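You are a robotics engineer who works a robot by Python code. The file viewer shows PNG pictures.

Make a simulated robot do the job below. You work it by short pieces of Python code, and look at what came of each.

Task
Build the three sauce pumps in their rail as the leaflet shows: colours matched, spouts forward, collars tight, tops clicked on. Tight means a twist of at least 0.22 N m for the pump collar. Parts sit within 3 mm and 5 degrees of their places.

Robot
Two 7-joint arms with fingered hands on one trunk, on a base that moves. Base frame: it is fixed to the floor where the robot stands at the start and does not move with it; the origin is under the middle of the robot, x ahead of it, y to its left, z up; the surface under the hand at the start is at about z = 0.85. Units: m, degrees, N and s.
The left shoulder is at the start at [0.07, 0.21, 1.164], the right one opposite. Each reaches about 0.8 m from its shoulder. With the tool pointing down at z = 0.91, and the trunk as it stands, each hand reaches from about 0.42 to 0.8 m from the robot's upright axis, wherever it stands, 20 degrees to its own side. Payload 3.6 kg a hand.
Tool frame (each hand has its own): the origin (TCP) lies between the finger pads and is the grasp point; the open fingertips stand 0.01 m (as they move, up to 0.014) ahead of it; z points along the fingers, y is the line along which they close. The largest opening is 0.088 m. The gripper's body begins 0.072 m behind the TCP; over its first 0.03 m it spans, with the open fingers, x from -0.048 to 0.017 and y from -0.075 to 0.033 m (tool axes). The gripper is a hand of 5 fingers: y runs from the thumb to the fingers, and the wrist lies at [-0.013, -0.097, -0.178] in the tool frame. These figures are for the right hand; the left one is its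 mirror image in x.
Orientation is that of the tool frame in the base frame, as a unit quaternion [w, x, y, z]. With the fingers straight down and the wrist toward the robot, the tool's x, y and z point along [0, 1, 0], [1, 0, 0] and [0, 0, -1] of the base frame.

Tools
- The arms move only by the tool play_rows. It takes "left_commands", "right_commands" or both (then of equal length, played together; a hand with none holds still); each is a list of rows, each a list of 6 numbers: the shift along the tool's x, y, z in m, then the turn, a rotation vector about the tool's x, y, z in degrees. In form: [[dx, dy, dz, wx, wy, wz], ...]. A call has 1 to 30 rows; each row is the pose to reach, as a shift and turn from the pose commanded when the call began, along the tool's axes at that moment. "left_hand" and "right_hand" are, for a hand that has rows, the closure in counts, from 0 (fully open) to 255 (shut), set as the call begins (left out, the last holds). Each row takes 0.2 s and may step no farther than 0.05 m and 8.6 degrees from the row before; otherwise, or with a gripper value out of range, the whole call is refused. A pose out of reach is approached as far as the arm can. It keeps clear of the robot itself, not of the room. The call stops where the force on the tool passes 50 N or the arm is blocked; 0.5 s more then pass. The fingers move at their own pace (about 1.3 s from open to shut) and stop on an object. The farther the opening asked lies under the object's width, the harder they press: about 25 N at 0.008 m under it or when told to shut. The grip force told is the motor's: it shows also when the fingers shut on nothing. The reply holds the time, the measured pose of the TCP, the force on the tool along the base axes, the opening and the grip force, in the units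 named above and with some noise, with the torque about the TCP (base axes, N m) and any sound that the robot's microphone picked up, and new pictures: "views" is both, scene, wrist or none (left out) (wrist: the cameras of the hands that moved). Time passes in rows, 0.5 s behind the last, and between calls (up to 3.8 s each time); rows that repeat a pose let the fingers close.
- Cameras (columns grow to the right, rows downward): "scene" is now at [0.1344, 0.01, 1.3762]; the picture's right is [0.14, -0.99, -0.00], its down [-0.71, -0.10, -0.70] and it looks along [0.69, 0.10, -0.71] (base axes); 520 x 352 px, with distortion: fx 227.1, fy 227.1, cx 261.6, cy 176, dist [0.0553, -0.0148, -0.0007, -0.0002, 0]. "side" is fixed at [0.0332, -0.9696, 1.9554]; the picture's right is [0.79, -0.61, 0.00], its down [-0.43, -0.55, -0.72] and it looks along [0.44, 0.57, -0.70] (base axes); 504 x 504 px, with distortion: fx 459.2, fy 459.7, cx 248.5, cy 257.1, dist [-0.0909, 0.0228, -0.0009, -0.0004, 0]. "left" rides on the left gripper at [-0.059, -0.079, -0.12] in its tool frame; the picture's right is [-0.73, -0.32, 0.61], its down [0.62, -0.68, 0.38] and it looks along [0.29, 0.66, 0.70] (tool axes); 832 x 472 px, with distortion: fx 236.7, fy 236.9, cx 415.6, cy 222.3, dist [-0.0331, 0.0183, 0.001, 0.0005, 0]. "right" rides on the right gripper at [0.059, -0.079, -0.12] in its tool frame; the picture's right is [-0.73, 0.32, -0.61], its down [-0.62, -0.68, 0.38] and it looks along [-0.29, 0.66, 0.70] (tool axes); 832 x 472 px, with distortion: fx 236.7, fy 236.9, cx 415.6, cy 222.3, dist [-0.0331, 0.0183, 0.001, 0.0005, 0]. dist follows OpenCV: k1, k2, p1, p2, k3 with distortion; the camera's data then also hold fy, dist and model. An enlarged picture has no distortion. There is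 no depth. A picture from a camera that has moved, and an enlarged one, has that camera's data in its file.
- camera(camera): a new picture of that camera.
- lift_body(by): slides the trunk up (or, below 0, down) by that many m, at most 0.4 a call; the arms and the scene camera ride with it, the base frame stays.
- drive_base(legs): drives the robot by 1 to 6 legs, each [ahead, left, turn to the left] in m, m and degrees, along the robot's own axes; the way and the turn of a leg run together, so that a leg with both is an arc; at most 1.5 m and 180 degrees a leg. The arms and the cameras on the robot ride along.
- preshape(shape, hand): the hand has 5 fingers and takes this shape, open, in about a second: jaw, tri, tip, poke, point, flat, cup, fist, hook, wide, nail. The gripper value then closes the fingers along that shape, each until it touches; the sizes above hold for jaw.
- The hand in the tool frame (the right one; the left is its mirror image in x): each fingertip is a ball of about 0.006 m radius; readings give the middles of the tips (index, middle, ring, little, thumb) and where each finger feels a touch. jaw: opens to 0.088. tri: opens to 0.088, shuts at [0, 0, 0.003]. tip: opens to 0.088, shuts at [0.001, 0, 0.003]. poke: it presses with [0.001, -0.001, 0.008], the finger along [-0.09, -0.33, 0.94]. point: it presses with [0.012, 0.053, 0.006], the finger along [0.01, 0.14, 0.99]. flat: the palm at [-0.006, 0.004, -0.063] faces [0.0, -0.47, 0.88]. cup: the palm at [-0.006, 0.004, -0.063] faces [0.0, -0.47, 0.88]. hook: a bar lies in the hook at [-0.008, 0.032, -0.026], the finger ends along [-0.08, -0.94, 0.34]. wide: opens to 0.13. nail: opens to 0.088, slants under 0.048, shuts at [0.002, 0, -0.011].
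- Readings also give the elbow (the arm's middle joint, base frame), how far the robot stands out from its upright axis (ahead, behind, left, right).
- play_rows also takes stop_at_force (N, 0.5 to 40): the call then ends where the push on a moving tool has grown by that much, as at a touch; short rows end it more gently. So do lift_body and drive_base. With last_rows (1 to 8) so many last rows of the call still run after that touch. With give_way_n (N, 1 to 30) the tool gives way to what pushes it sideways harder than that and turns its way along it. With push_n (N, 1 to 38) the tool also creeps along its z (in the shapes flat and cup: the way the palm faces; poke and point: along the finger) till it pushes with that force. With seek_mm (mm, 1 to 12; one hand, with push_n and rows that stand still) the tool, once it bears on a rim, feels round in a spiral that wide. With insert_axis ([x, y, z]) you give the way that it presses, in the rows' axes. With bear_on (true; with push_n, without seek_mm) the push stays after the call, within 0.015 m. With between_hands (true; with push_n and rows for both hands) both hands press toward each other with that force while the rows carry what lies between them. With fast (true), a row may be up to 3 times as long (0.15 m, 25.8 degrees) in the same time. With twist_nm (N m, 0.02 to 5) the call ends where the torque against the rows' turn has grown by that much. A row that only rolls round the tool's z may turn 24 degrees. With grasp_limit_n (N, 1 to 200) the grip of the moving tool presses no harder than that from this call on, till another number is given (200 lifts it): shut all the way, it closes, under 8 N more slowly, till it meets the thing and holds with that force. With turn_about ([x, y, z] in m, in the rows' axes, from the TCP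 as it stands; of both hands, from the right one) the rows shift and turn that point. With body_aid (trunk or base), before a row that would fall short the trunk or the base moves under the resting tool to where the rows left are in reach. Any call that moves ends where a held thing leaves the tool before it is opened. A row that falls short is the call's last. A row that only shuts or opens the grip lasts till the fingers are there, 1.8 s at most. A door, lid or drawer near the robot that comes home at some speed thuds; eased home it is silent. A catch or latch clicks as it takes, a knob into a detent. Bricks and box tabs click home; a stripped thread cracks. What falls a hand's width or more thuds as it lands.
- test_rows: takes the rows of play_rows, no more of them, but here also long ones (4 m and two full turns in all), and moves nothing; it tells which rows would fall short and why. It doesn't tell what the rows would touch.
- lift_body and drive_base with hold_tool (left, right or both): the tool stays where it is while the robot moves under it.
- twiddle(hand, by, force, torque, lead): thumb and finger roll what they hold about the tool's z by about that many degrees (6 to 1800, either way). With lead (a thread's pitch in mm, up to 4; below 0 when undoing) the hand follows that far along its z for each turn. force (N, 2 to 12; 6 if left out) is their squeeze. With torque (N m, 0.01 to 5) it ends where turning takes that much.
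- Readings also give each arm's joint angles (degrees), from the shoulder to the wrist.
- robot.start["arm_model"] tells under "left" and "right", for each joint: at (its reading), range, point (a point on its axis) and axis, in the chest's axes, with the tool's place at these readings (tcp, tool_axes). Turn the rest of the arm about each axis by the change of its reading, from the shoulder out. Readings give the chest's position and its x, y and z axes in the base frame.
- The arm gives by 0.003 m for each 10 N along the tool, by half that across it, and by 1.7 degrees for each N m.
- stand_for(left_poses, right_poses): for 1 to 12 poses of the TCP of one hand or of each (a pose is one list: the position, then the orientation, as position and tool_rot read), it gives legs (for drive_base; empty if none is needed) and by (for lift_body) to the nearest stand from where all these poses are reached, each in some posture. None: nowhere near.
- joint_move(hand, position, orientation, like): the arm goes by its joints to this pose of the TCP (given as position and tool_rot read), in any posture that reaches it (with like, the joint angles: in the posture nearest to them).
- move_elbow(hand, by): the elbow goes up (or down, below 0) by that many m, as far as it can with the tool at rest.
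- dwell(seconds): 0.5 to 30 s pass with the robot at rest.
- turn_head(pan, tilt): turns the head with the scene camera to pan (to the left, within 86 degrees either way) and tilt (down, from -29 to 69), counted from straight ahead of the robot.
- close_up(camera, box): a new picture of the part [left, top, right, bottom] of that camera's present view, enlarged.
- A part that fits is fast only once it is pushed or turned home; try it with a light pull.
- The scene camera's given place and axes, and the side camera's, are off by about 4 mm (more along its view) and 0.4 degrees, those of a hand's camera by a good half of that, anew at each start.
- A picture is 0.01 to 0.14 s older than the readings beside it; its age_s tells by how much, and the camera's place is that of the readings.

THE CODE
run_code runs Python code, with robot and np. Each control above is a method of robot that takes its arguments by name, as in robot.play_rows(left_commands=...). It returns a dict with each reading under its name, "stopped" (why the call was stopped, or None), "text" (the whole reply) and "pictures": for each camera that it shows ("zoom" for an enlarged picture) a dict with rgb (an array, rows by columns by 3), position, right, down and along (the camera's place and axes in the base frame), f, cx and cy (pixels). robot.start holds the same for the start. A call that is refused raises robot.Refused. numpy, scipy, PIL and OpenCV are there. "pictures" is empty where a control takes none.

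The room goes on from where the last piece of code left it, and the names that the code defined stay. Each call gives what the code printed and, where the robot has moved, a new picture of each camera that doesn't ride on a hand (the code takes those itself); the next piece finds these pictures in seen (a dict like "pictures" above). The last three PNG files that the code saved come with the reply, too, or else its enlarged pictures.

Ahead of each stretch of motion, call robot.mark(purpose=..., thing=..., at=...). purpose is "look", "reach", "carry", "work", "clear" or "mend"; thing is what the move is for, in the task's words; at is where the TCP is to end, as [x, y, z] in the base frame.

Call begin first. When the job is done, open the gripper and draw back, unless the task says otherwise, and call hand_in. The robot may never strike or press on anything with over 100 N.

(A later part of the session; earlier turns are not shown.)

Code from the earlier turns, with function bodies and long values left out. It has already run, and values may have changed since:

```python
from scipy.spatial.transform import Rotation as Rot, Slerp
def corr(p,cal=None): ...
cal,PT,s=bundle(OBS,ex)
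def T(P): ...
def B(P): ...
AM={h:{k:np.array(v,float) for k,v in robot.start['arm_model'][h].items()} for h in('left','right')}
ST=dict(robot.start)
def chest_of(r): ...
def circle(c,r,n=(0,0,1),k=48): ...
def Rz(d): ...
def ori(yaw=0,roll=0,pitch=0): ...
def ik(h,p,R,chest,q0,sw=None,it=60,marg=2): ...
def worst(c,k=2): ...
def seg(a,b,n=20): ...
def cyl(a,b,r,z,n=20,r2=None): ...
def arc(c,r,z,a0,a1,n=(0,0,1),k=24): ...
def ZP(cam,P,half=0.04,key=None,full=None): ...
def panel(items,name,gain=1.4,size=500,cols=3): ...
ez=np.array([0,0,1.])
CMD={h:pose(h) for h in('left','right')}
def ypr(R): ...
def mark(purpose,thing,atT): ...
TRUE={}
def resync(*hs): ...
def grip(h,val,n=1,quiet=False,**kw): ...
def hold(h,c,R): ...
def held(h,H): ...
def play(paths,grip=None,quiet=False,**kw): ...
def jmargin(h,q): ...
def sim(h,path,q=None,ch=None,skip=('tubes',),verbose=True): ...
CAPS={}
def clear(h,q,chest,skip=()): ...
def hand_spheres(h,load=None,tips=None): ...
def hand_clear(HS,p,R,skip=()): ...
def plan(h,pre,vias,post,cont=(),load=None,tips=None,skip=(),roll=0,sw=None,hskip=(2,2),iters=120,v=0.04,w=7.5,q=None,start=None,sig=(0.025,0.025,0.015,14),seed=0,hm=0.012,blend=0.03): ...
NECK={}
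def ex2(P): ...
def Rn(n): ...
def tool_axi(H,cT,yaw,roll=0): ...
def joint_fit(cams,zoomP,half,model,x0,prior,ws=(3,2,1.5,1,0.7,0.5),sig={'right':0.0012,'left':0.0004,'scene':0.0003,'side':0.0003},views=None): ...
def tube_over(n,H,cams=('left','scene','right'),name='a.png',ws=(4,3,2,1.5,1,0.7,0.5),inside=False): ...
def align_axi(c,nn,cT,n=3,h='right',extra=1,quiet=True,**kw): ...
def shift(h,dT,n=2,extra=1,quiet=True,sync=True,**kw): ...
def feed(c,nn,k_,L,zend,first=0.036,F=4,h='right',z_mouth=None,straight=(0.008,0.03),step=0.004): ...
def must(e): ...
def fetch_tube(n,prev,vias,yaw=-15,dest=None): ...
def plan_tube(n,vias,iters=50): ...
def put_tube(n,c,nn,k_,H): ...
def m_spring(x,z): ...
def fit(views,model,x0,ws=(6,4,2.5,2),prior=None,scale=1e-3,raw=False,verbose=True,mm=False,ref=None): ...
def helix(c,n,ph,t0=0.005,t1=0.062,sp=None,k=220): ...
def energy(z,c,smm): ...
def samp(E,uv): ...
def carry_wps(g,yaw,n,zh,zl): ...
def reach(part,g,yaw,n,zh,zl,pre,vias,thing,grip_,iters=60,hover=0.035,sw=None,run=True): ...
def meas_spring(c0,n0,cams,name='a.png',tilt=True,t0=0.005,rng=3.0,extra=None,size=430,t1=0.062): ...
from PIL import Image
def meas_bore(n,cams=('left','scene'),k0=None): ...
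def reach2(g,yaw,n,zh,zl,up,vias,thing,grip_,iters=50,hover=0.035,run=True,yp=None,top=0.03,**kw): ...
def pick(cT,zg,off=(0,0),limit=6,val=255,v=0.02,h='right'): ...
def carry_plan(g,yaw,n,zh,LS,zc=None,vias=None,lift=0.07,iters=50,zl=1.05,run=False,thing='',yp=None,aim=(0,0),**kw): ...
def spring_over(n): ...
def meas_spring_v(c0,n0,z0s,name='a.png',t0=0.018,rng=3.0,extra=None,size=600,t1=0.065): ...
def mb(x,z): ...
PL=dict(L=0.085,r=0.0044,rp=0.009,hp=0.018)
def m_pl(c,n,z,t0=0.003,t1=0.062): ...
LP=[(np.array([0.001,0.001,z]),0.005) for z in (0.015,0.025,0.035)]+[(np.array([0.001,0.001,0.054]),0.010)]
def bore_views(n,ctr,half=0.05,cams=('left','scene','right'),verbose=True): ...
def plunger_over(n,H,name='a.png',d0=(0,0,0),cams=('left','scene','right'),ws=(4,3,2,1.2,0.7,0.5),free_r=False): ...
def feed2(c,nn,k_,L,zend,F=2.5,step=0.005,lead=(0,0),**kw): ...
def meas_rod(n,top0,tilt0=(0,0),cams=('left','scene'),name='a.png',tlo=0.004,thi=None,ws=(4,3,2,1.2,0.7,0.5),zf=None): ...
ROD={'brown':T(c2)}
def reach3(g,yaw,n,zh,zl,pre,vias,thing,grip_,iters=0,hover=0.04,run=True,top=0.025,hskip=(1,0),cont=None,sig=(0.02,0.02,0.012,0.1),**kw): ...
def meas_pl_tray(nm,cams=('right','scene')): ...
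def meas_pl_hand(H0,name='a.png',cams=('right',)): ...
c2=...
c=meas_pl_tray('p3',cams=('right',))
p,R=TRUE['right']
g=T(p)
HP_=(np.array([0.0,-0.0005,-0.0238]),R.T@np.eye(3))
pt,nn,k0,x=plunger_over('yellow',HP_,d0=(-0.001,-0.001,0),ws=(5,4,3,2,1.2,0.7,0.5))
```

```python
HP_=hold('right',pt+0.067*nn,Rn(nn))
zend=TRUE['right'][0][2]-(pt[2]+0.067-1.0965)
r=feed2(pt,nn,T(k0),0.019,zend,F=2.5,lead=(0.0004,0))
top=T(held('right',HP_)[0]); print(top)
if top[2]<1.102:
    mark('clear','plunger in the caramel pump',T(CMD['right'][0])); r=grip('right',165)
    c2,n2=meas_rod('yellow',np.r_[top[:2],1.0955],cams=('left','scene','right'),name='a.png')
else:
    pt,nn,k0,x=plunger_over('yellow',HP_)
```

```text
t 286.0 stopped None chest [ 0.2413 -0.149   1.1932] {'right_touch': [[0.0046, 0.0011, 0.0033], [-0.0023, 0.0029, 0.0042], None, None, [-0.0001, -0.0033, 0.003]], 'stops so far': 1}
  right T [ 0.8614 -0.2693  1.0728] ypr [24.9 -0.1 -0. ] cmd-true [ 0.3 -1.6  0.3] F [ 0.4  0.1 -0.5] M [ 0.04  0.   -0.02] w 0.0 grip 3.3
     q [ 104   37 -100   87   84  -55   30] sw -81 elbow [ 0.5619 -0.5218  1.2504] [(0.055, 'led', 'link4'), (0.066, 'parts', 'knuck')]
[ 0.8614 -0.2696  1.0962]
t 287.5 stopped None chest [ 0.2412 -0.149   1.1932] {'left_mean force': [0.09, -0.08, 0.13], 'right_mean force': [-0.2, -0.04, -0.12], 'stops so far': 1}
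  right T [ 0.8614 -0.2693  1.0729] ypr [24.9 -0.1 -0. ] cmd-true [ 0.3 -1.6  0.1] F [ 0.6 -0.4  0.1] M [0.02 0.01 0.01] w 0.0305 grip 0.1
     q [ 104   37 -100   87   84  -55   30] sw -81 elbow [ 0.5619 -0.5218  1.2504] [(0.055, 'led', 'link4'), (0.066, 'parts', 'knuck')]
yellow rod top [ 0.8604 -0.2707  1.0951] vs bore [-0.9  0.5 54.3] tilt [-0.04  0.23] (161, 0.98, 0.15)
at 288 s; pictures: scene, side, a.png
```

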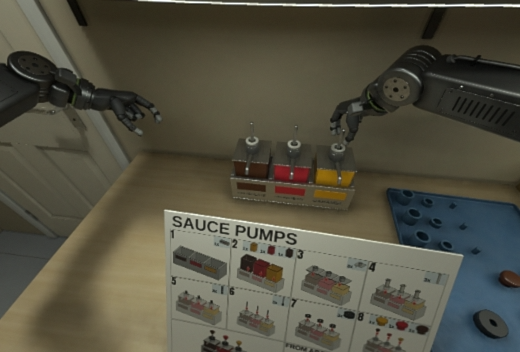

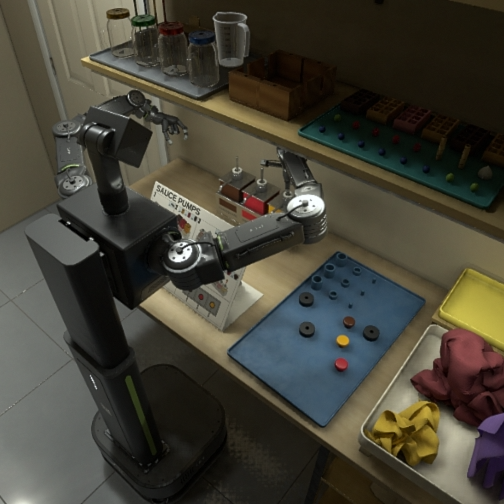

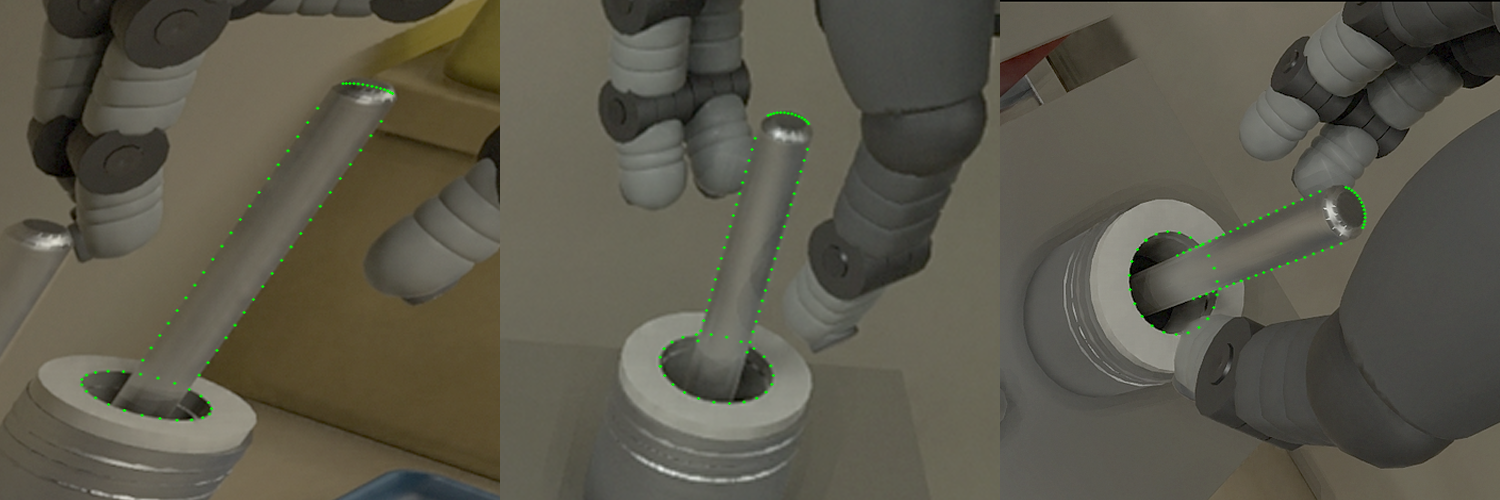

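```python
ROD['yellow']=T(c2); CAPS['Ryellow']=(*ROD['yellow'][:2],1.04,1.091,0.0047)
print(AM['right']['range'].tolist())
ch=chest_of(ST)
Q0={'brown':[101,1,-99,63,79,-58,43],'red':[103,20,-102,81,80,-55,42],'yellow':[101,37,-99,87,81,-55,30]}
SK=tuple(CAPS)+('parts',)
for n in NECK:
  for z in (1.045,1.115):
    q0=ik('right',B(np.r_[NECK[n][:2],z]),ori(25),ch,Q0[n],None,marg=0.5)[0]
    for ys in (np.arange(25,116,5),np.arange(25,-76,-5)):
        q=q0.copy(); out=[]
        for y in ys:
            q,ep,er,s=ik('right',B(np.r_[NECK[n][:2],z]),ori(y),ch,q,None,marg=0.5)
            if (y-25)%15==0: w=worst(clear('right',q,ch,SK),1)[0]; jm=jmargin('right',q); out.append(f"{y}:{w[0]:.3f}{w[1][:3]} J{jm[1]}:{jm[0]:.0f} j2={q[1]:.0f}"+(f" E{ep*1000:.0f}" if ep>0.001 else ''))
        print(n,z,' | '.join(out))
```

```text
[[-66.0, 170.0], [-23.0, 147.0], [-147.0, 147.0], [2.0, 144.0], [-164.0, 164.0], [-81.0, 81.0], [-172.0, 172.0]]
brown 1.045 25:0.058lea J2:24 j2=1 | 40:0.049lea J2:26 j2=3 | 55:0.038lea J2:25 j2=2 | 70:0.031lea J6:19 j2=-2 | 85:0.035lea J6:6 j2=-15 | 100:0.029lea J6:3 j2=-11 E17 | 115:0.032lea J6:4 j2=-11 E15
brown 1.045 25:0.058lea J2:24 j2=1 | 10:0.063led J6:18 j2=-3 | -5:0.063led J6:11 j2=-7 | -20:0.066lea J6:3 j2=-14 | -35:0.061led J2:0 j2=-22 E2 | -50:0.048led J2:0 j2=-22 E14 | -65:0.039led J2:0 j2=-22 E26
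brown 1.115 25:0.030led J6:19 j2=-0 | 40:0.035she J6:21 j2=1 | 55:0.035she J6:18 j2=0 | 70:0.035she J6:12 j2=-5 | 85:0.039she J4:0 j2=-20 E5 | 100:0.045she J6:0 j2=-19 E5 | 115:0.045she J6:0 j2=-19 E8
brown 1.115 25:0.030led J6:19 j2=-0 | 10:0.022led J6:13 j2=-3 | -5:0.019led J6:7 j2=-8 | -20:0.017led J6:0 j2=-16 | -35:0.005led J2:0 j2=-22 E5 | -50:-0.005led J2:0 j2=-22 E17 | -65:-0.012led J2:0 j2=-22 E29
red 1.045 25:0.063led J6:27 j2=20 | 40:0.067jar J6:30 j2=22 | 55:0.055lea J6:27 j2=21 | 70:0.042lea J6:20 j2=18 | 85:0.031lea J6:9 j2=13 | 100:0.048lea J6:0 j2=2 | 115:0.062lea J5:0 j2=1 E12
red 1.045 25:0.063led J6:27 j2=20 | 10:0.053led J6:21 j2=17 | -5:0.047led J6:13 j2=13 | -20:0.044led J6:4 j2=9 | -35:0.032led J6:1 j2=2 | -50:0.023led J6:0 j2=-8 | -65:0.020led J3:0 j2=-18 E2
red 1.115 25:0.023led J6:21 j2=20 | 40:0.034led J6:23 j2=21 | 55:0.035she J6:20 j2=20 | 70:0.035she J6:13 j2=16 | 85:0.035she J6:2 j2=10 | 100:0.023led J5:0 j2=2 E4 | 115:0.018led J5:0 j2=4 E16
red 1.115 25:0.023led J6:21 j2=20 | 10:0.013led J6:16 j2=17 | -5:0.006led J6:9 j2=13 | -20:0.003led J6:2 j2=8 | -35:-0.016led J6:1 j2=-0 | -50:-0.028led J6:0 j2=-12 | -65:-0.030led J3:0 j2=-16 E7
yellow 1.045 25:0.067jar J6:27 j2=37 | 40:0.067jar J6:28 j2=38 | 55:0.067jar J6:24 j2=36 | 70:0.067jar J6:16 j2=32 | 85:0.055lea J6:5 j2=27 | 100:0.064led J6:0 j2=16 | 115:0.052led J5:0 j2=15 E11
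yellow 1.045 25:0.067jar J6:27 j2=37 | 10:0.067jar J6:22 j2=35 | -5:0.066led J6:14 j2=32 | -20:0.062led J6:5 j2=28 | -35:0.042led J6:1 j2=21 | -50:0.017led J6:1 j2=13 | -65:0.004led J6:0 j2=3
yellow 1.115 25:0.035led J6:20 j2=36 | 40:0.035she J6:21 j2=36 | 55:0.035she J6:16 j2=34 | 70:0.035she J6:8 j2=31 | 85:0.035she J6:0 j2=25 | 100:0.009led J5:0 j2=17 E6 | 115:0.003led J5:0 j2=18 E17
yellow 1.115 25:0.035led J6:20 j2=36 | 10:0.026led J6:16 j2=34 | -5:0.018led J6:10 j2=31 | -20:0.013led J6:2 j2=27 | -35:-0.012led J6:1 j2=19 | -50:-0.033led J6:1 j2=10 | -65:-0.043led J6:0 j2=-1
at 288 s; pictures: none, as the robot has not moved
```

```python
nk=B(NECK['brown']); it=[]
for cm in('left','scene'):
    z=ZP(cm,nk-0.008*ez,0.026)
    it.append((z,nk-0.008*ez,0.026,(lambda zc:[np.array([arc(nk-d*ez,0.0186,zc,-25,-24,k=2)[0] for d in np.arange(0,0.0161,0.002)])])))
panel(it,'a.png',size=700,gain=1.7)
z=robot.close_up(camera='scene',box=[200,290,420,352])['pictures']['zoom']; Image.fromarray(z['rgb']).save('b.png'); print(z['rgb'].shape)
z=robot.close_up(camera='side',box=[140,190,270,330])['pictures']['zoom']; Image.fromarray(z['rgb']).save('c.png')
```

```text
(353, 520, 3)
at 288 s; pictures: a.png, b.png, c.png
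```

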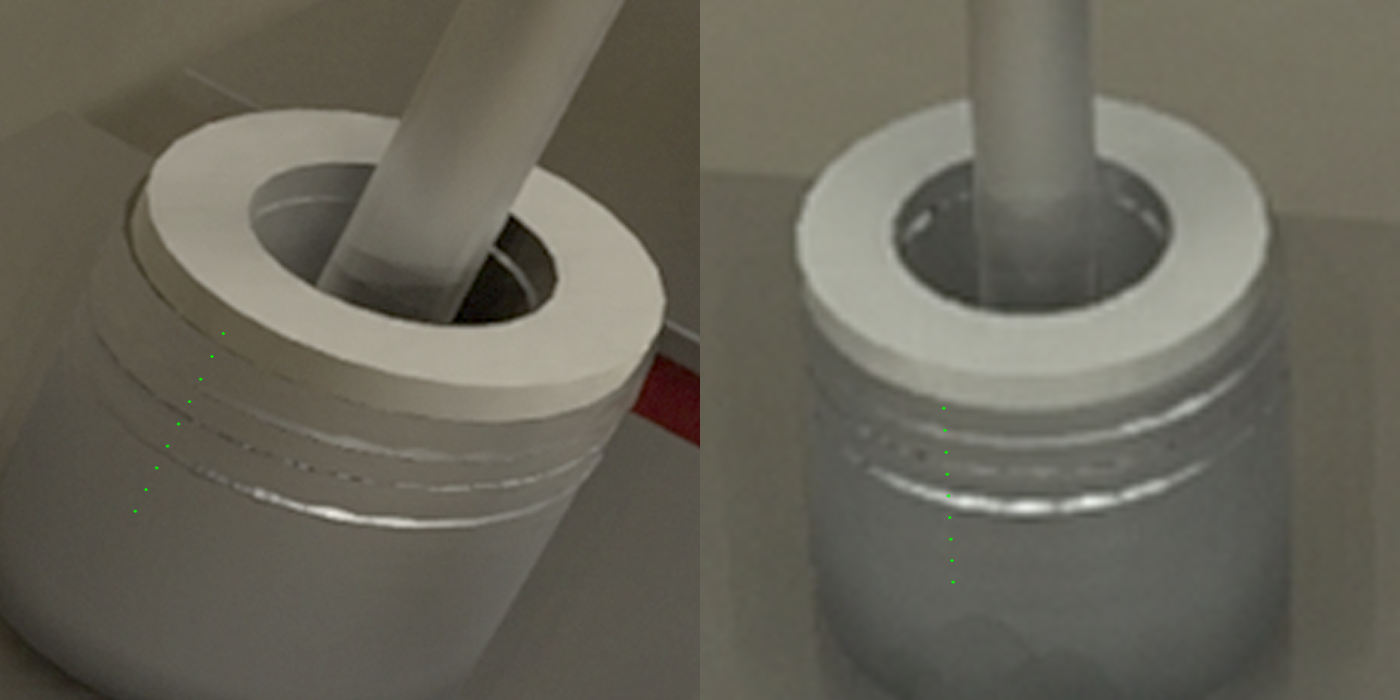

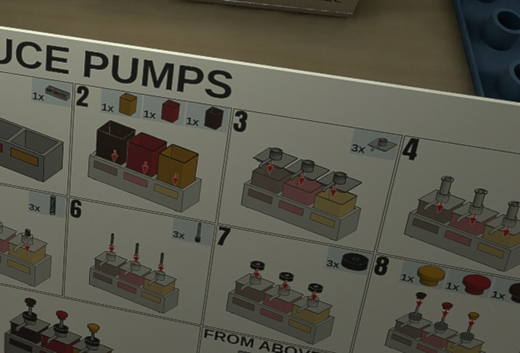

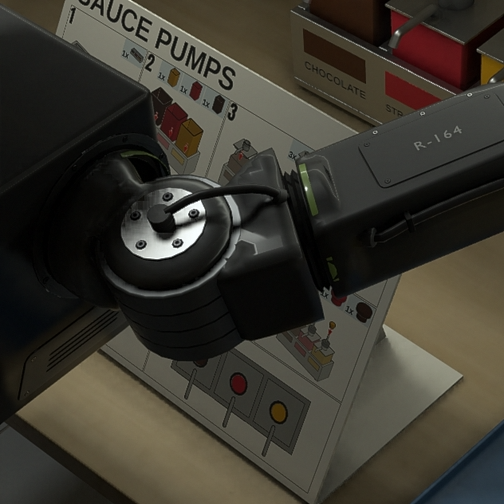

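```python
for k in('cA','cB','cC'): CAPS[k]=(*T(PT[k])[:2],0.845,0.85,0.0231)
for k in('kb','ky','kr'): CAPS[k]=(*T(PT[k])[:2],0.86,0.863,0.018)
def collar_wps(g,yaw,n,ye=45,zh=1.116):
    pk=NECK[n][:2]
    W=[(g,ori(yaw)),(g+[0,0,0.05],ori(yaw)),([0.73,-0.46,1.04],ori(yaw*0.6+8))]
    if n!='yellow': W+=[([0.79,-0.30,1.10],ori(25))]
    return W+[(np.r_[pk+[-0.03,-0.03],zh],ori(ye-5)),(np.r_[pk,zh],ori(ye)),(np.r_[pk,1.05],ori(ye))]
p,R=TRUE['right']; p=T(p)
g=np.r_[T(PT['cA'])[:2],0.870]
for yaw in (-10,5,20,35):
    print(yaw); PR,e=reach3(g,yaw,'brown',1.116,1.05,[(p+[0.004,-0.008,0.018],R),(p+[0.008,-0.04,0.026],R)],[[0.80,-0.42,1.04,0.6*25+0.4*yaw]],'collar',85,run=False,hskip=(0,0),hover=0.03,top=0.04,cont=collar_wps(g,yaw,'brown'))
```

```text
-10
  plan right rows 13 arm (-0.006, 'parts', 'knuck', 20) hand (0.009, 'Ryellow') jm 12 J4 minJ2 2 err 0.0 dq 7 end sw 77 [  92   89 -118  129   36  -53   72] vias [[0.8, -0.42, 1.04, 11.0]]
5
  plan right rows 13 arm (-0.006, 'parts', 'knuck', 20) hand (0.009, 'Ryellow') jm 16 J4 minJ2 2 err 0.0 dq 6 end sw 77 [  92   91 -117  126   46  -42   49] vias [[0.8, -0.42, 1.04, 17.0]]
20
  plan right rows 13 arm (-0.006, 'parts', 'knuck', 20) hand (0.009, 'Ryellow') jm 20 J4 minJ2 2 err 0.0 dq 6 end sw 77 [  91   92 -115  122   65  -34   20] vias [[0.8, -0.42, 1.04, 23.0]]
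35
  plan right rows 13 arm (-0.006, 'parts', 'knuck', 20) hand (0.009, 'Ryellow') jm 20 J6 minJ2 2 err 0.0 dq 6 end sw 77 [  89   91 -112  116   89  -33  -14] vias [[0.8, -0.42, 1.04, 29.0]]
at 288 s; pictures: none, as the robot has not moved
```

```python
p,R=TRUE['right']; ax=lambda z:p+R@np.array([0,0,z])
it=[]
for cm in('left','scene'):
    z=ZP(cm,ax(-0.04),0.06)
    it.append((z,ax(-0.04),0.06,[circle(ax(zz),0.0045,k=14) for zz in(-0.035,-0.045,-0.055,-0.065)]))
panel(it,'a.png',size=700,gain=1.9)
```

```text
at 288 s; pictures: a.png
```

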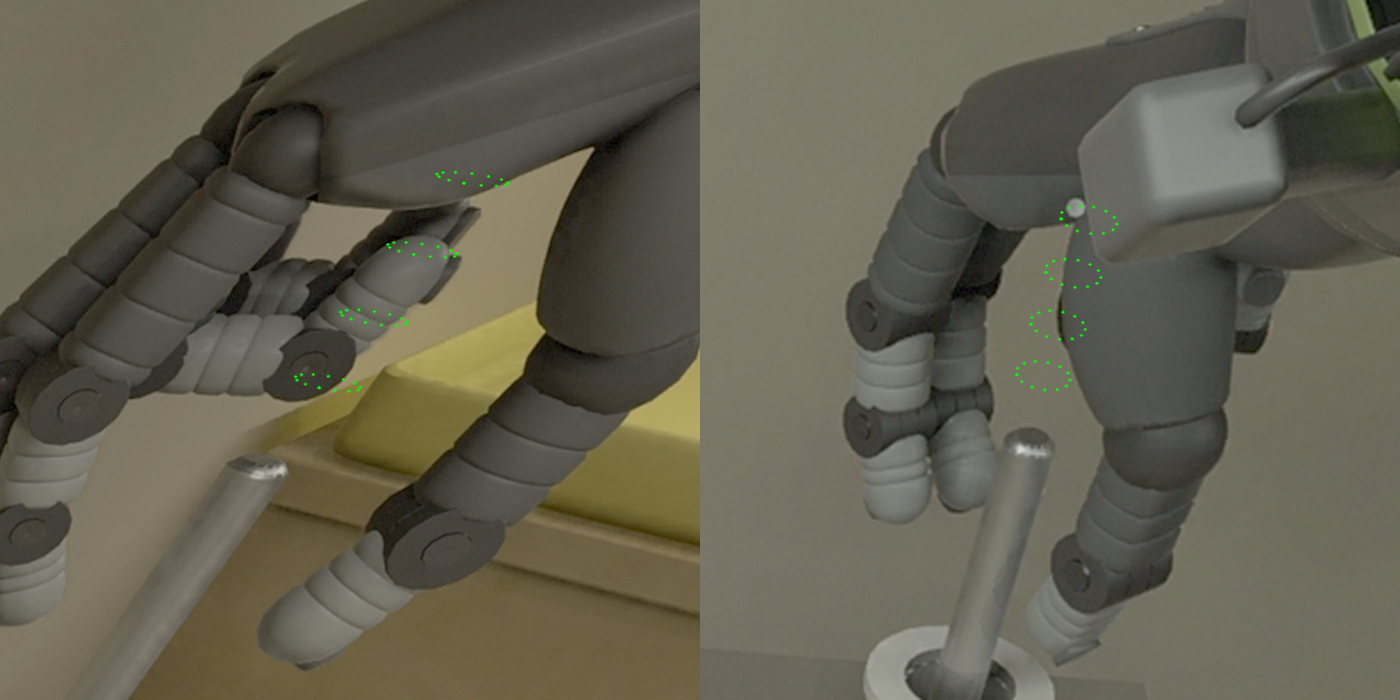

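```python
p,R=TRUE['right']; p=T(p); yaw=20
g=np.r_[T(PT['cA'])[:2],0.871]
PR,e=reach3(g,yaw,'brown',1.116,1.05,[(p+[0.004,-0.008,0.018],R),(p+[0.008,-0.04,0.026],R)],[[0.79,-0.42,1.04,23]],'collar for the chocolate pump',85,run=True,hskip=(0,0),hover=0.028,top=0.04,cont=collar_wps(g,yaw,'brown')[:-1])
CO=dict(r=0.0229,h=0.0175,rh=0.0057)
def m_col(c,nn,z,bottom=True):
    L=[circle(c,CO['rh'],nn,24),arc(c,CO['r'],z,70,290,nn,40)]
    if bottom: L+=[arc(c-CO['h']*nn,CO['r'],z,-70,70,nn,24)]
    return L
c0=PT['cA']; vs=[ZP(cm,c0,0.04) for cm in('right','scene','side')]
panel([(z,c0-0.005*ez,0.04,(lambda zc:m_col(c0,ez,zc))) for z in vs],'a.png',size=500,gain=1.7)
```

```text
plan right rows 13 arm (0.027, 'parts', 'knuck', 0) hand (0.009, 'Ryellow') jm 20 J4 minJ2 1 err 0.0 dq 6 end sw 77 [  91   92 -115  122   65  -34   20] vias [[0.79, -0.42, 1.04, 23.0]]
t 291.4 stopped None chest [ 0.2403 -0.1516  1.1945] {'stops so far': 1}
  right T [ 0.6522 -0.5038  0.9013] ypr [20.  -0.1  0.3] cmd-true [ 1.3  1.3 -2.3] F [ 0.1 -0.6 -0.5] M [ 0.02 -0.02  0.  ] w 0.0585 grip 0.0
     q [  86   92 -109  123   64  -35   20] sw -77 elbow [ 0.3185 -0.6709  1.1796] [(0.059, 'parts', 'knuck'), (0.074, 'table', 'knuck')]
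at 291 s; pictures: scene, side, a.png
```

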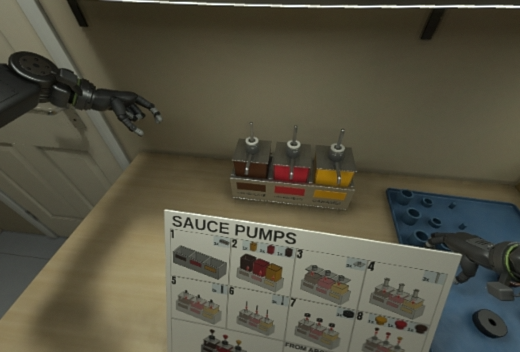

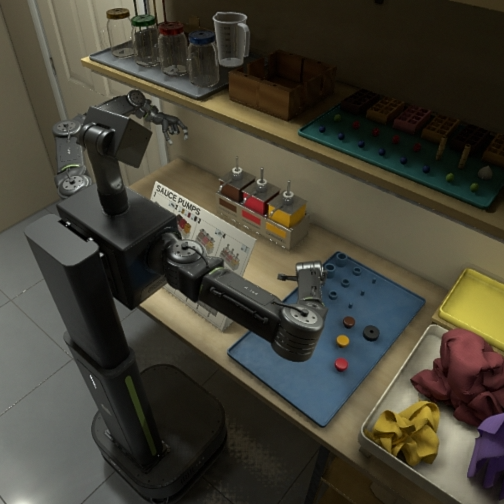

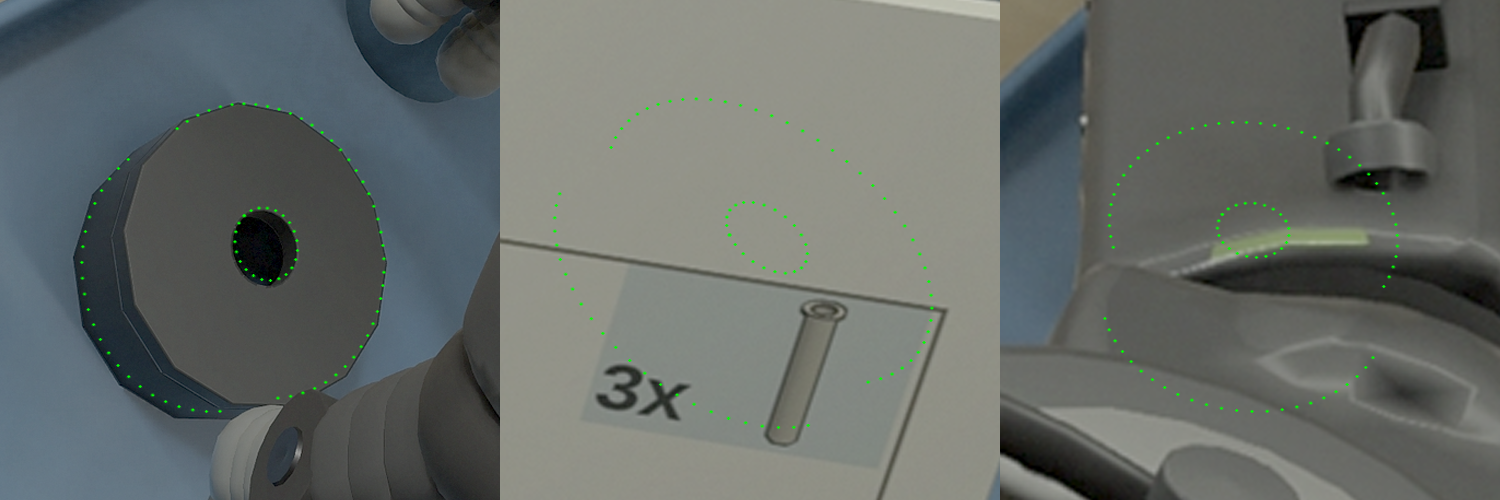

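```python
def poly(c,nn,r,ph,z,a0,a1,k=4,N=16):
    "edges of the N-gon whose normals lie between a0..a1 from the camera direction"
    Rm=Rn(nn); d=Rm.T@(np.array(z['position'])-c); a=np.degrees(np.arctan2(d[1],d[0])); L=[]
    for i in range(N):
        t0=ph+360/N*i; t1=t0+360/N; mid=((t0+t1)/2-a-a0)%360
        if mid<=a1-a0:
            P0,P1=[c+Rm@np.array([r*np.cos(np.radians(t)),r*np.sin(np.radians(t)),0]) for t in(t0,t1)]; L.append(seg(P0+(P1-P0)*0.15,P0+(P1-P0)*0.85,k))
    return L
def meas_col_tray(nm,name='a.png',free=False):
    c0=PT[nm].copy(); z=ZP('right',c0,0.04); zc=corr(z)
    x=fit([z],lambda x,zz:m_col(x[:3],ez,zz,False),c0,ws=(3,2,1.2),mm=True,verbose=False,prior=lambda x:[(x[2]-0.873)/0.0005]); best=None
    for ph in (0,7.5,15):
        sel=[poly(x,ez,0.0232,ph,zc,75,250),poly(x,ez,0.0232,ph,zc,-70,60)]
        def m(y,zz):
            Q=Rz((y[3]*1000)); c=y[:3]; s=y[4]/0.0232
            return [circle(c,y[6],ez,24)]+[c+s*(l-x)@Q.T for l in sel[0]]+[c-y[5]*ez+s*(l-x)@Q.T for l in sel[1]]
        y=fit([z],m,np.r_[x,0,0.0232,CO['h'],CO['rh']],ws=(2.5,1.5,1,0.6,0.4),mm=True,verbose=False,prior=lambda y:[(y[2]-0.873)/0.0005,(y[4]-0.0232)/0.0005,(y[5]-CO['h'])/0.003,(y[6]-CO['rh'])/0.0005])
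        if best is None or fit.q[2]<best[0][2]: best=(fit.q,y,ph+y[3]*1000,m(y,zc))
    q,y,ph,L=best; print(nm,T(y[:3]),'phase(base)',round(ph,1),'dims',np.round(y[4:]*1000,2),q,'tool',np.round(TRUE['right'][1].T@(y[:3]-TRUE['right'][0])*1000,1))
    if name: panel([(z,c0-0.005*ez,0.035,L)],name,size=700,gain=1.7)
    return y[:3],ph
c,ph=meas_col_tray('cA')
```

```text
cA [ 0.6527 -0.5028  0.8731] phase(base) -2.9 dims [23.7  18.01  5.87] (71, 1.0, 0.14) tool [ 0.8  0.9 28.2]
at 291 s; pictures: a.png
```

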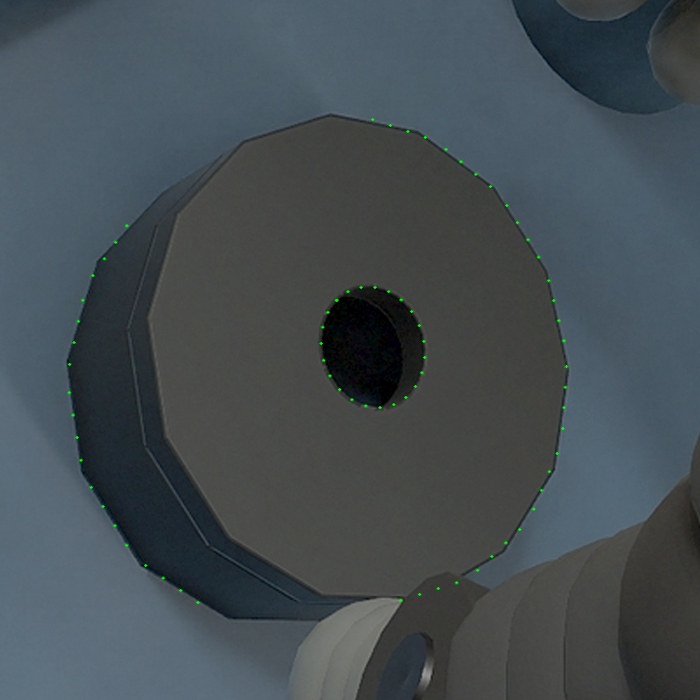

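```python
CO.update(r=0.0234,h=0.018,rh=0.00585)
r=pick(T(c),0.8705,off=(0.0003,-0.0003),limit=10); CAPS.pop('cA')
print(ST['right_fingertips'])
HC_=hold('right',c,np.eye(3)); print(HC_[0])
panel([(ZP('right',c,0.04),c-0.005*ez,0.04,(lambda zc:m_col(c,ez,zc)))],'a.png',size=600,gain=1.7)
```

```text
t 294.0 stopped None chest [ 0.2404 -0.1516  1.1945] {'left_mean force': [-0.22, 0.04, 0.42], 'right_mean force': [-0.12, -0.08, 0.23], 'right_touch': [[0.0066, 0.0217, 0.0035], [-0.0065, 0.0211, 0.003], None, None, [0.0008, -0.0234, 0.0029]], 'stops so far': 1}
  right T [ 0.6551 -0.5026  0.8693] ypr [20.  -0.1  0.1] cmd-true [-2.  -0.4  1.2] F [ 0.4 -0.2 -0.6] M [ 0.04 -0.02 -0.02] w 0.0394 grip 10.5
     q [  82   89 -112  120   58  -30   26] sw -73 elbow [ 0.3341 -0.668   1.1803] [(0.031, 'parts', 'knuck'), (0.042, 'table', 'knuck')]
[[0.0067, 0.0255, 0.0026], [-0.0066, 0.0249, 0.0033], [-0.0205, -0.0059, -0.049], [-0.0296, -0.0063, -0.0528], [-0.0005, -0.027, 0.0029]]
[ 0.0006 -0.0023 -0.0038]
at 294 s; pictures: scene, side, a.png
```

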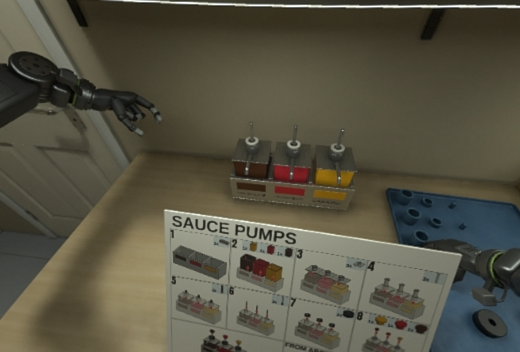

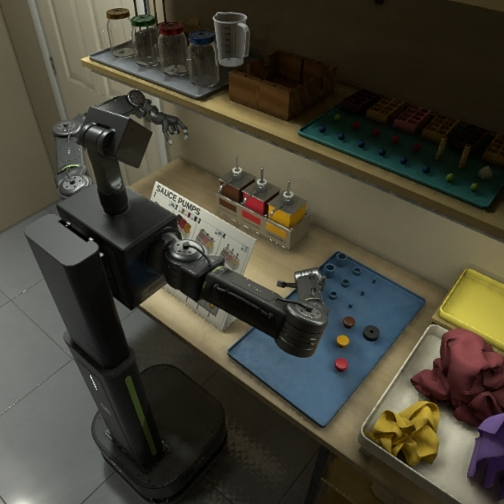

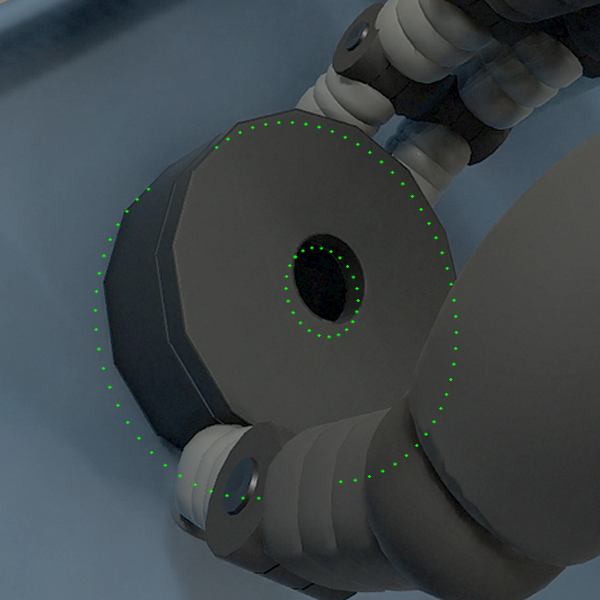

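```python
def meas_col_hand(H0,name='a.png',cams=('right',),ws=(3,2,1.2,0.7,0.5)):
    c0,Rh=held('right',H0); n0=Rh[:,2]; vs=[ZP(cm,c0,0.04) for cm in cams]
    def X(x): return x[:3],Rot.from_rotvec([x[3]*10,x[4]*10,0]).as_matrix()@n0
    def m(x,z):
        c,nn=X(x); return [circle(c,CO['rh'],nn,30),arc(c,CO['r'],z,-70,20,nn,14),arc(c,CO['r'],z,175,290,nn,20),arc(c-CO['h']*nn,CO['r'],z,-65,30,nn,14)]
    x=fit(vs,m,np.r_[c0,0,0],ws=ws,mm=True,verbose=False,prior=lambda x:np.r_[(x[2]-c0[2])/0.001,x[3:5]/0.005]); c,nn=X(x); H=hold('right',c,Rn(nn))
    print('collar top in tool',np.round(H[0]*1000,1),'tilt',np.round(np.degrees(T(nn)[:2]),2),fit.q)
    if name: panel([(v,c0-0.005*ez,0.04,(lambda zc:m(x,zc))) for v in vs],name,size=600,gain=1.7)
    return H
HC_=meas_col_hand((np.array([0.0003,-0.0003,-0.0038]),HC_[1]))
LC=[(np.array([0.015*np.cos(a),0.015*np.sin(a),0.005]),0.0095) for a in np.arange(0,6.28,0.785)]
p,R=TRUE['right']; g=T(p); resync('right'); pk=ROD['brown'][:2]; ye=50
PR,e=plan('right',[(g+[0,0,0.025],ori(20)),(g+[0.004,0.002,0.05],ori(20))],[[0.725,-0.43,1.04,22],[0.785,-0.27,1.10,30]],[(np.r_[pk+[-0.028,-0.04],1.118],ori(ye-7)),(np.r_[pk+[-0.002,0],1.118],ori(ye))],cont=[(np.r_[pk,1.05],ori(ye))],load=LC,hskip=(2,1),iters=0,blend=0.02,skip=('parts',))
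for p,R in PR: print(T(p),np.round(ypr(R),1),hand_clear(hand_spheres('right',LC),p,R))
```

```text
collar top in tool [ 0.3  0.2 -3.6] tilt [0.16 0.04] (78, 1.0, 0.18)
  plan right rows 18 arm (0.032, 'shelf', 'wrist', 15) hand (0.008, 'Rbrown') jm 19 J6 minJ2 1 err 0.0 dq 11 end sw 89 [100   1 -86  52  94 -62   2] vias [[0.725, -0.43, 1.04, 22.0], [0.785, -0.27, 1.1, 30.0]]
[ 0.6555 -0.5024  0.8886] [20. -0.  0.] (0.014125336001659059, 'table')
[ 0.6627 -0.4965  0.9244] [20.1  0.   0. ] (0.034304721361682174, 'h0')
[ 0.6781 -0.4802  0.9542] [20.6  0.   0. ] (0.05461925606719393, 'h0')
[ 0.6942 -0.4631  0.9835] [21.1  0.   0. ] (0.08028286555271627, 'h0')
[ 0.7102 -0.4459  1.0128] [21.5  0.   0. ] (0.10977139817656228, 'h0')
[ 0.7255 -0.4259  1.0392] [22.2  0.   0. ] (0.10420894281389673, 'jars')
[ 0.7383 -0.3945  1.0533] [23.8  0.   0. ] (0.08136880847938704, 'jars')
[ 0.7507 -0.3614  1.0657] [25.4  0.   0. ] (0.06515237589574466, 'jars')
[ 0.7631 -0.3284  1.0781] [27.1  0.   0. ] (0.05384129387299539, 'spyellow0')
[ 0.7755 -0.2953  1.0905] [28.7  0.   0. ] (0.04105275584584846, 'Ryellow')
[ 0.7872 -0.2614  1.1004] [30.6  0.   0. ] (0.039250559171435245, 'Ryellow')
[ 0.7973 -0.2256  1.1044] [33.2  0.   0. ] (0.050187178354902245, 'Ryellow')
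[ 0.8073 -0.1896  1.1079] [35.7  0.   0. ] (0.02837711395471993, 'Rred')
[ 0.8173 -0.1536  1.1115] [38.3  0.   0. ] (0.019490217476770006, 'Rred')
[ 0.8273 -0.1176  1.115 ] [40.8  0.   0. ] (0.029383723941366784, 'Rred')
[ 0.8397 -0.0826  1.1178] [44.1  0.   0. ] (0.01701302999098931, 'Rbrown')
[ 0.8544 -0.0584  1.118 ] [48.  0.  0.] (0.007813663392425918, 'Rbrown')
[ 0.8617 -0.0472  1.118 ] [50.  0.  0.] (0.011358454709843412, 'Rbrown')
at 294 s; pictures: a.png
```

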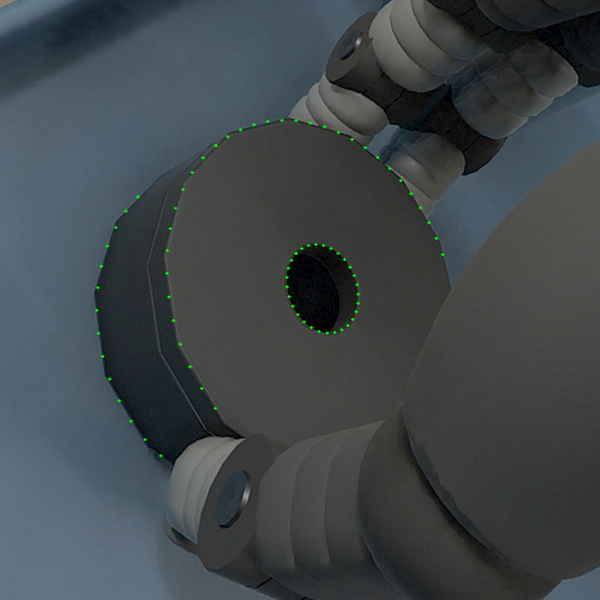

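```python
must(e); mark('carry','collar onto the chocolate pump',np.r_[pk,1.047]); play({'right':PR})
HC_=meas_col_hand(HC_,name='b.png')
c0,Rh=held('right',HC_); n0=Rh[:,2]; print(T(c0))
rt=B(ROD['brown'])
k0,vs=bore_views('brown',B(np.r_[pk,1.075]),0.06,cams=('left','scene'))
vs.append(ZP('right',c0-0.02*ez,0.05))
panel([(z,c0-0.02*ez,0.045,(lambda zc:m_col(c0,n0,zc)+cyl(rt-0.002*ez,rt-0.04*ez,PL['r'],zc,12))) for z in vs],'a.png',size=500,gain=1.7)
```

```text
t 299.2 stopped None chest [ 0.2427 -0.1483  1.1931] {'right_touch': [[0.0062, 0.0204, 0.0043], [-0.0052, 0.021, 0.0029], None, None, [0.0003, -0.0233, 0.0028]], 'stops so far': 1}
  right T [ 0.8609 -0.0492  1.1191] ypr [49.7  0.1  0.1] cmd-true [ 0.7  2.  -1.1] F [-0.1 -0.7  0.3] M [-0.   -0.01  0.02] w 0.0379 grip 9.9
     q [101   2 -88  55  96 -61   4] sw -87 elbow [ 0.6109 -0.3443  1.2543] [(0.03, 'shelf', 'wrist'), (0.042, 'led', 'link4')]
collar top in tool [ 0.3  0.2 -3.4] tilt [-0.4   1.17] (77, 1.0, 0.31)
[ 0.8608 -0.0489  1.1225]
  bore left [ 0.4  0.9 -0.1] (53, 1.0, 0.03)
  bore scene [-0.   0.4 -0.3] (54, 1.0, 0.02)
at 299 s; pictures: scene, side, b.png, a.png
```

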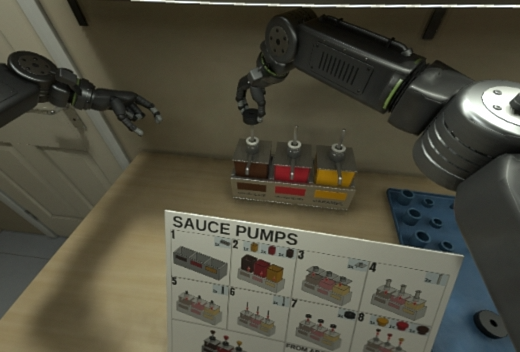

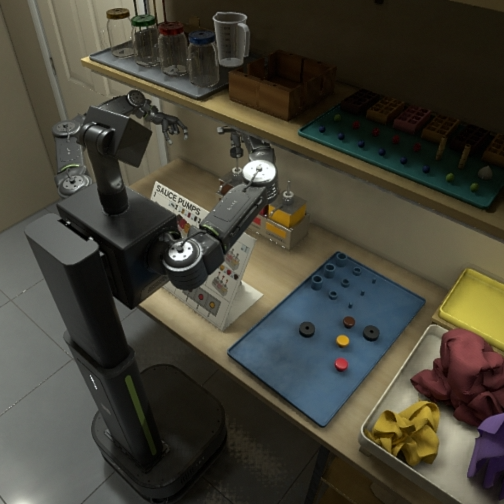

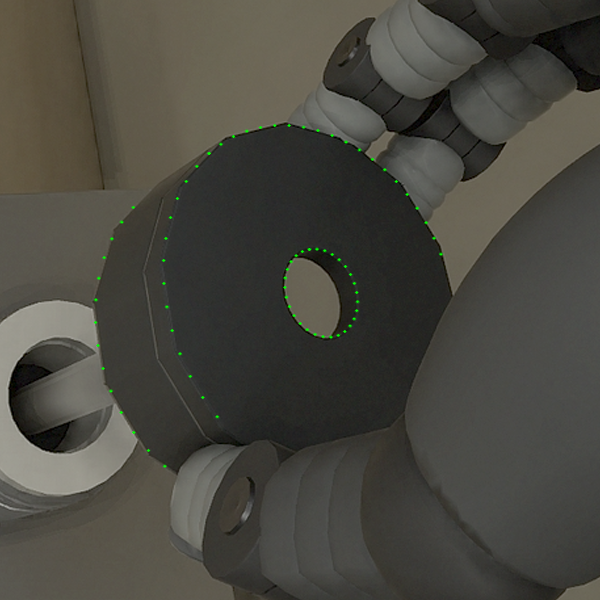

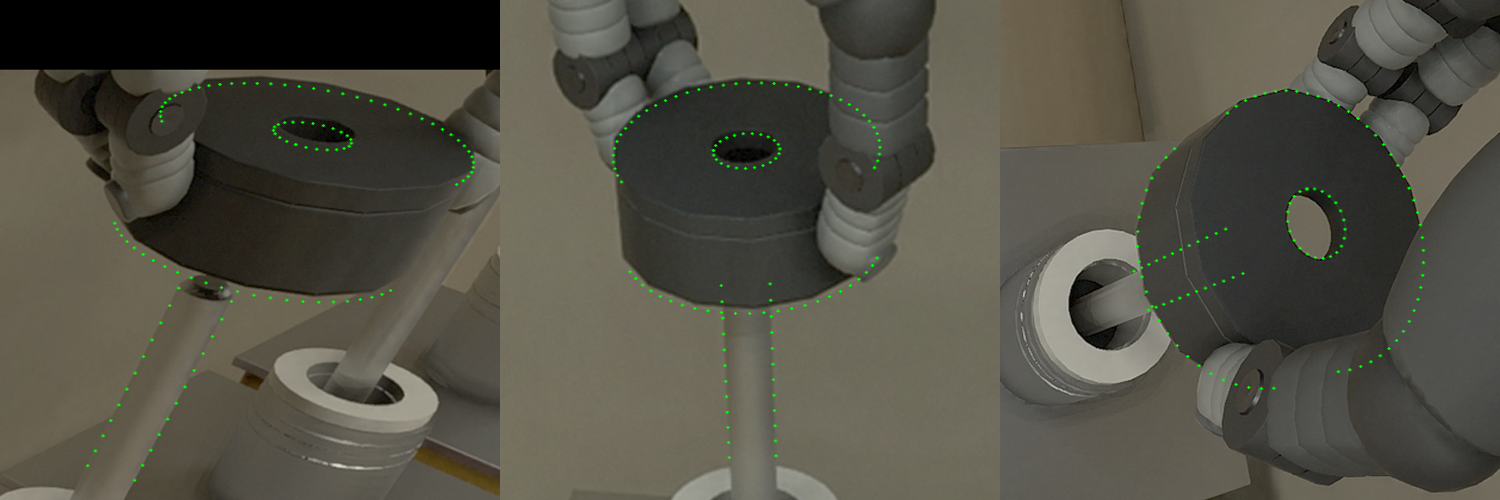

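```python
def col_over(n,H,name='a.png',rod=True,ws=(3,2,1.2,0.7,0.5),cams=('left','scene'),vs=None,tilt_sig=0.003):
    c0,Rh=held('right',H); n0=Rh[:,2]; rt=B(ROD[n]); k0=B(np.r_[NECK[n][:2]+[-0.0005,0.0005],1.0408])
    if vs is None:
        k0,vb=bore_views(n,k0,0.03,cams=cams,verbose=False); vs=[]
        for cm,b in zip(cams,vb):
            z=ZP(cm,c0-0.02*ez,0.05); z['position']=b['position']; vs.append(z)
    def X(x): return x[:3],Rot.from_rotvec([x[3]*10,x[4]*10,0]).as_matrix()@n0
    def m(x,z):
        c,nn=X(x); L=[circle(c,CO['rh'],nn,20),arc(c,CO['r'],z,140,220,nn,18),arc(c-CO['h']*nn,CO['r'],z,-45,45,nn,20)]+cyl(c-0.002*nn,c-0.016*nn,CO['r'],z,6)
        if rod: r_=np.r_[x[5:7],rt[2]]; L+=cyl(r_-0.008*ez,r_-0.03*ez,PL['r'],z,12)
        return L
    x=fit(vs,m,np.r_[c0,0,0,rt[:2]],ws=ws,mm=True,verbose=False,prior=lambda x:np.r_[x[3:5]/tilt_sig,(x[5:7]-rt[:2])/0.003]); c,nn=X(x); r_=np.r_[x[5:7],rt[2]]
    print('collar top',T(c),'vs held',np.round(T(c-c0)*1000,1),'tilt',np.round(np.degrees(T(nn)[:2]),2),'hole-rod',np.round(T(c-r_)*1000,1),'rod-bore',np.round(T(r_-k0)[:2]*1000,1),fit.q)
    if name: panel([(z,c-0.018*ez,0.045,(lambda zc:m(x,zc))) for z in vs],name,size=600,gain=1.7)
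    return c,nn,r_,k0
c,nn,r_,k0=col_over('brown',HC_)
```

```text
collar top [ 0.8608 -0.0489  1.1236] vs held [-0.1  0.   1.1] tilt [-0.12  0.78] hole-rod [-3.  -1.6 28.1] rod-bore [-0.7 -0.5] (183, 0.98, 0.22)
at 299 s; pictures: a.png
```

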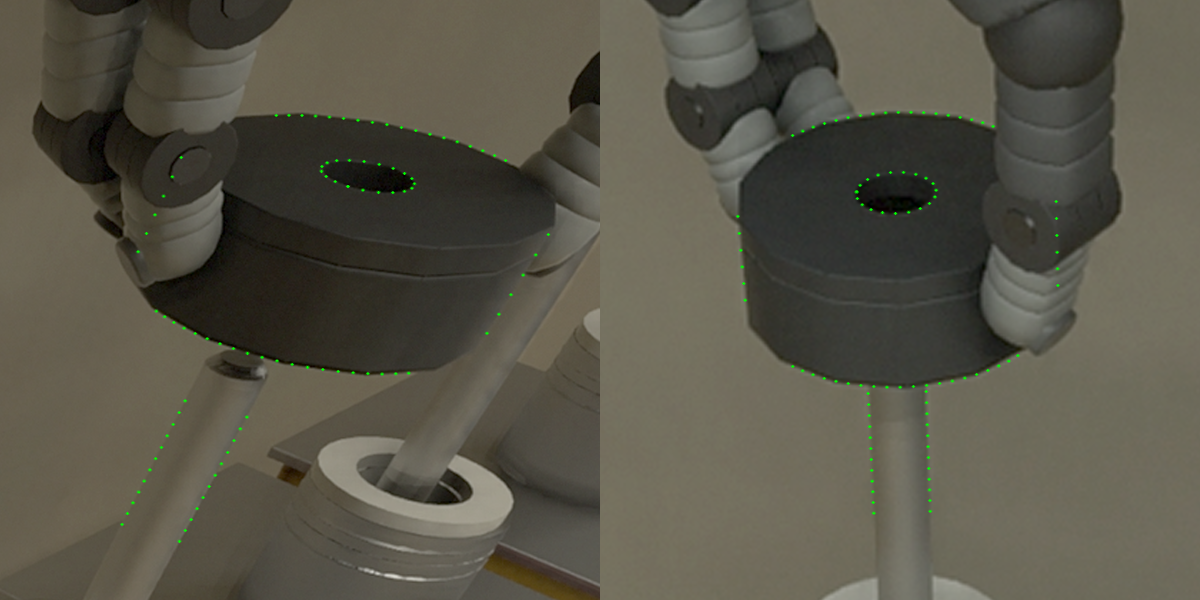

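```python
def thread_down(c,nn,r_,tgt,ye,zend_top=1.0625,F=3,lead=(0,0)):
    resync('right'); p,R=CMD['right']; H=hold('right',c,Rn(nn)); y0=ypr(R)[0]
    Rup=Rn(nn).T@R; gap=c[2]-0.004-r_[2]; tot=c[2]-zend_top; path=[]
    dzs=np.r_[0.003,0.007,np.linspace(0.012,tot,int(np.ceil((tot-0.012)/0.005))+1)]
    for dz in dzs:
        a=min(1,dz/0.012); t=np.clip((dz-gap-0.006)/(tot-gap-0.010),0,1)
        xy=(T(c)[:2]*(1-a)+(T(r_)[:2]+lead)*a)*(1-t)+t*np.array(tgt)
        Ri=Rz((ye-y0)*t)@R@Rot.from_rotvec(a*Rot.from_matrix(R.T@Rup).as_rotvec()).as_matrix()
        path.append((B(np.r_[xy,c[2]-dz])-Ri@H[0],Ri))
    q,W=sim('right',path,skip=('parts',))
    if W[0]<0.015 or sim.jm[0]<10: raise RuntimeError('clearance')
    return play({'right':path},stop_at_force=F),H
r,HC_=thread_down(c,nn,r_,NECK['brown'][:2],68)
c,nn,r_,k0=col_over('brown',HC_,rod=False,vs=[ZP(cm,held('right',HC_)[0]-0.015*ez,0.05) for cm in('left','scene')])
```

```text
sim right rows 13 worst (0.034, 'shelf', 'wrist', 0) jmargin 18.9 J6 minJ2 -1 err 0.0 end q [ 92  -1 -83  44 103 -62 -27] sw -96 elbow [ 0.6149 -0.3265  1.2067]
t 302.3 stopped None chest [ 0.2421 -0.1494  1.1922] {'right_touch': [[0.0069, 0.0211, 0.0028], [-0.0054, 0.0206, 0.0027], None, None, [0.0008, -0.0229, 0.0028]], 'stops so far': 1}
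  right T [ 0.8648 -0.0442  1.0586] ypr [68.1  0.8 -0.4] cmd-true [ 0.4 -3.2 -0.6] F [-0.2  0.  -0.8] M [-0.03 -0.   -0.04] w 0.0368 grip 10.1
     q [ 92  -1 -83  44 103 -62 -26] sw -95 elbow [ 0.6133 -0.3283  1.208 ] [(0.0, 'parts', 'knuck'), (0.036, 'leaf', 'upper')]
collar top [ 0.8647 -0.0462  1.0627] vs held [ 0.1 -2.2 -0.3] tilt [ 2.36 -0.81] hole-rod [  1.    1.1 -32.8] rod-bore [-0.7 -0.5] (111, 0.88, 0.42)
at 302 s; pictures: scene, side, a.png
```

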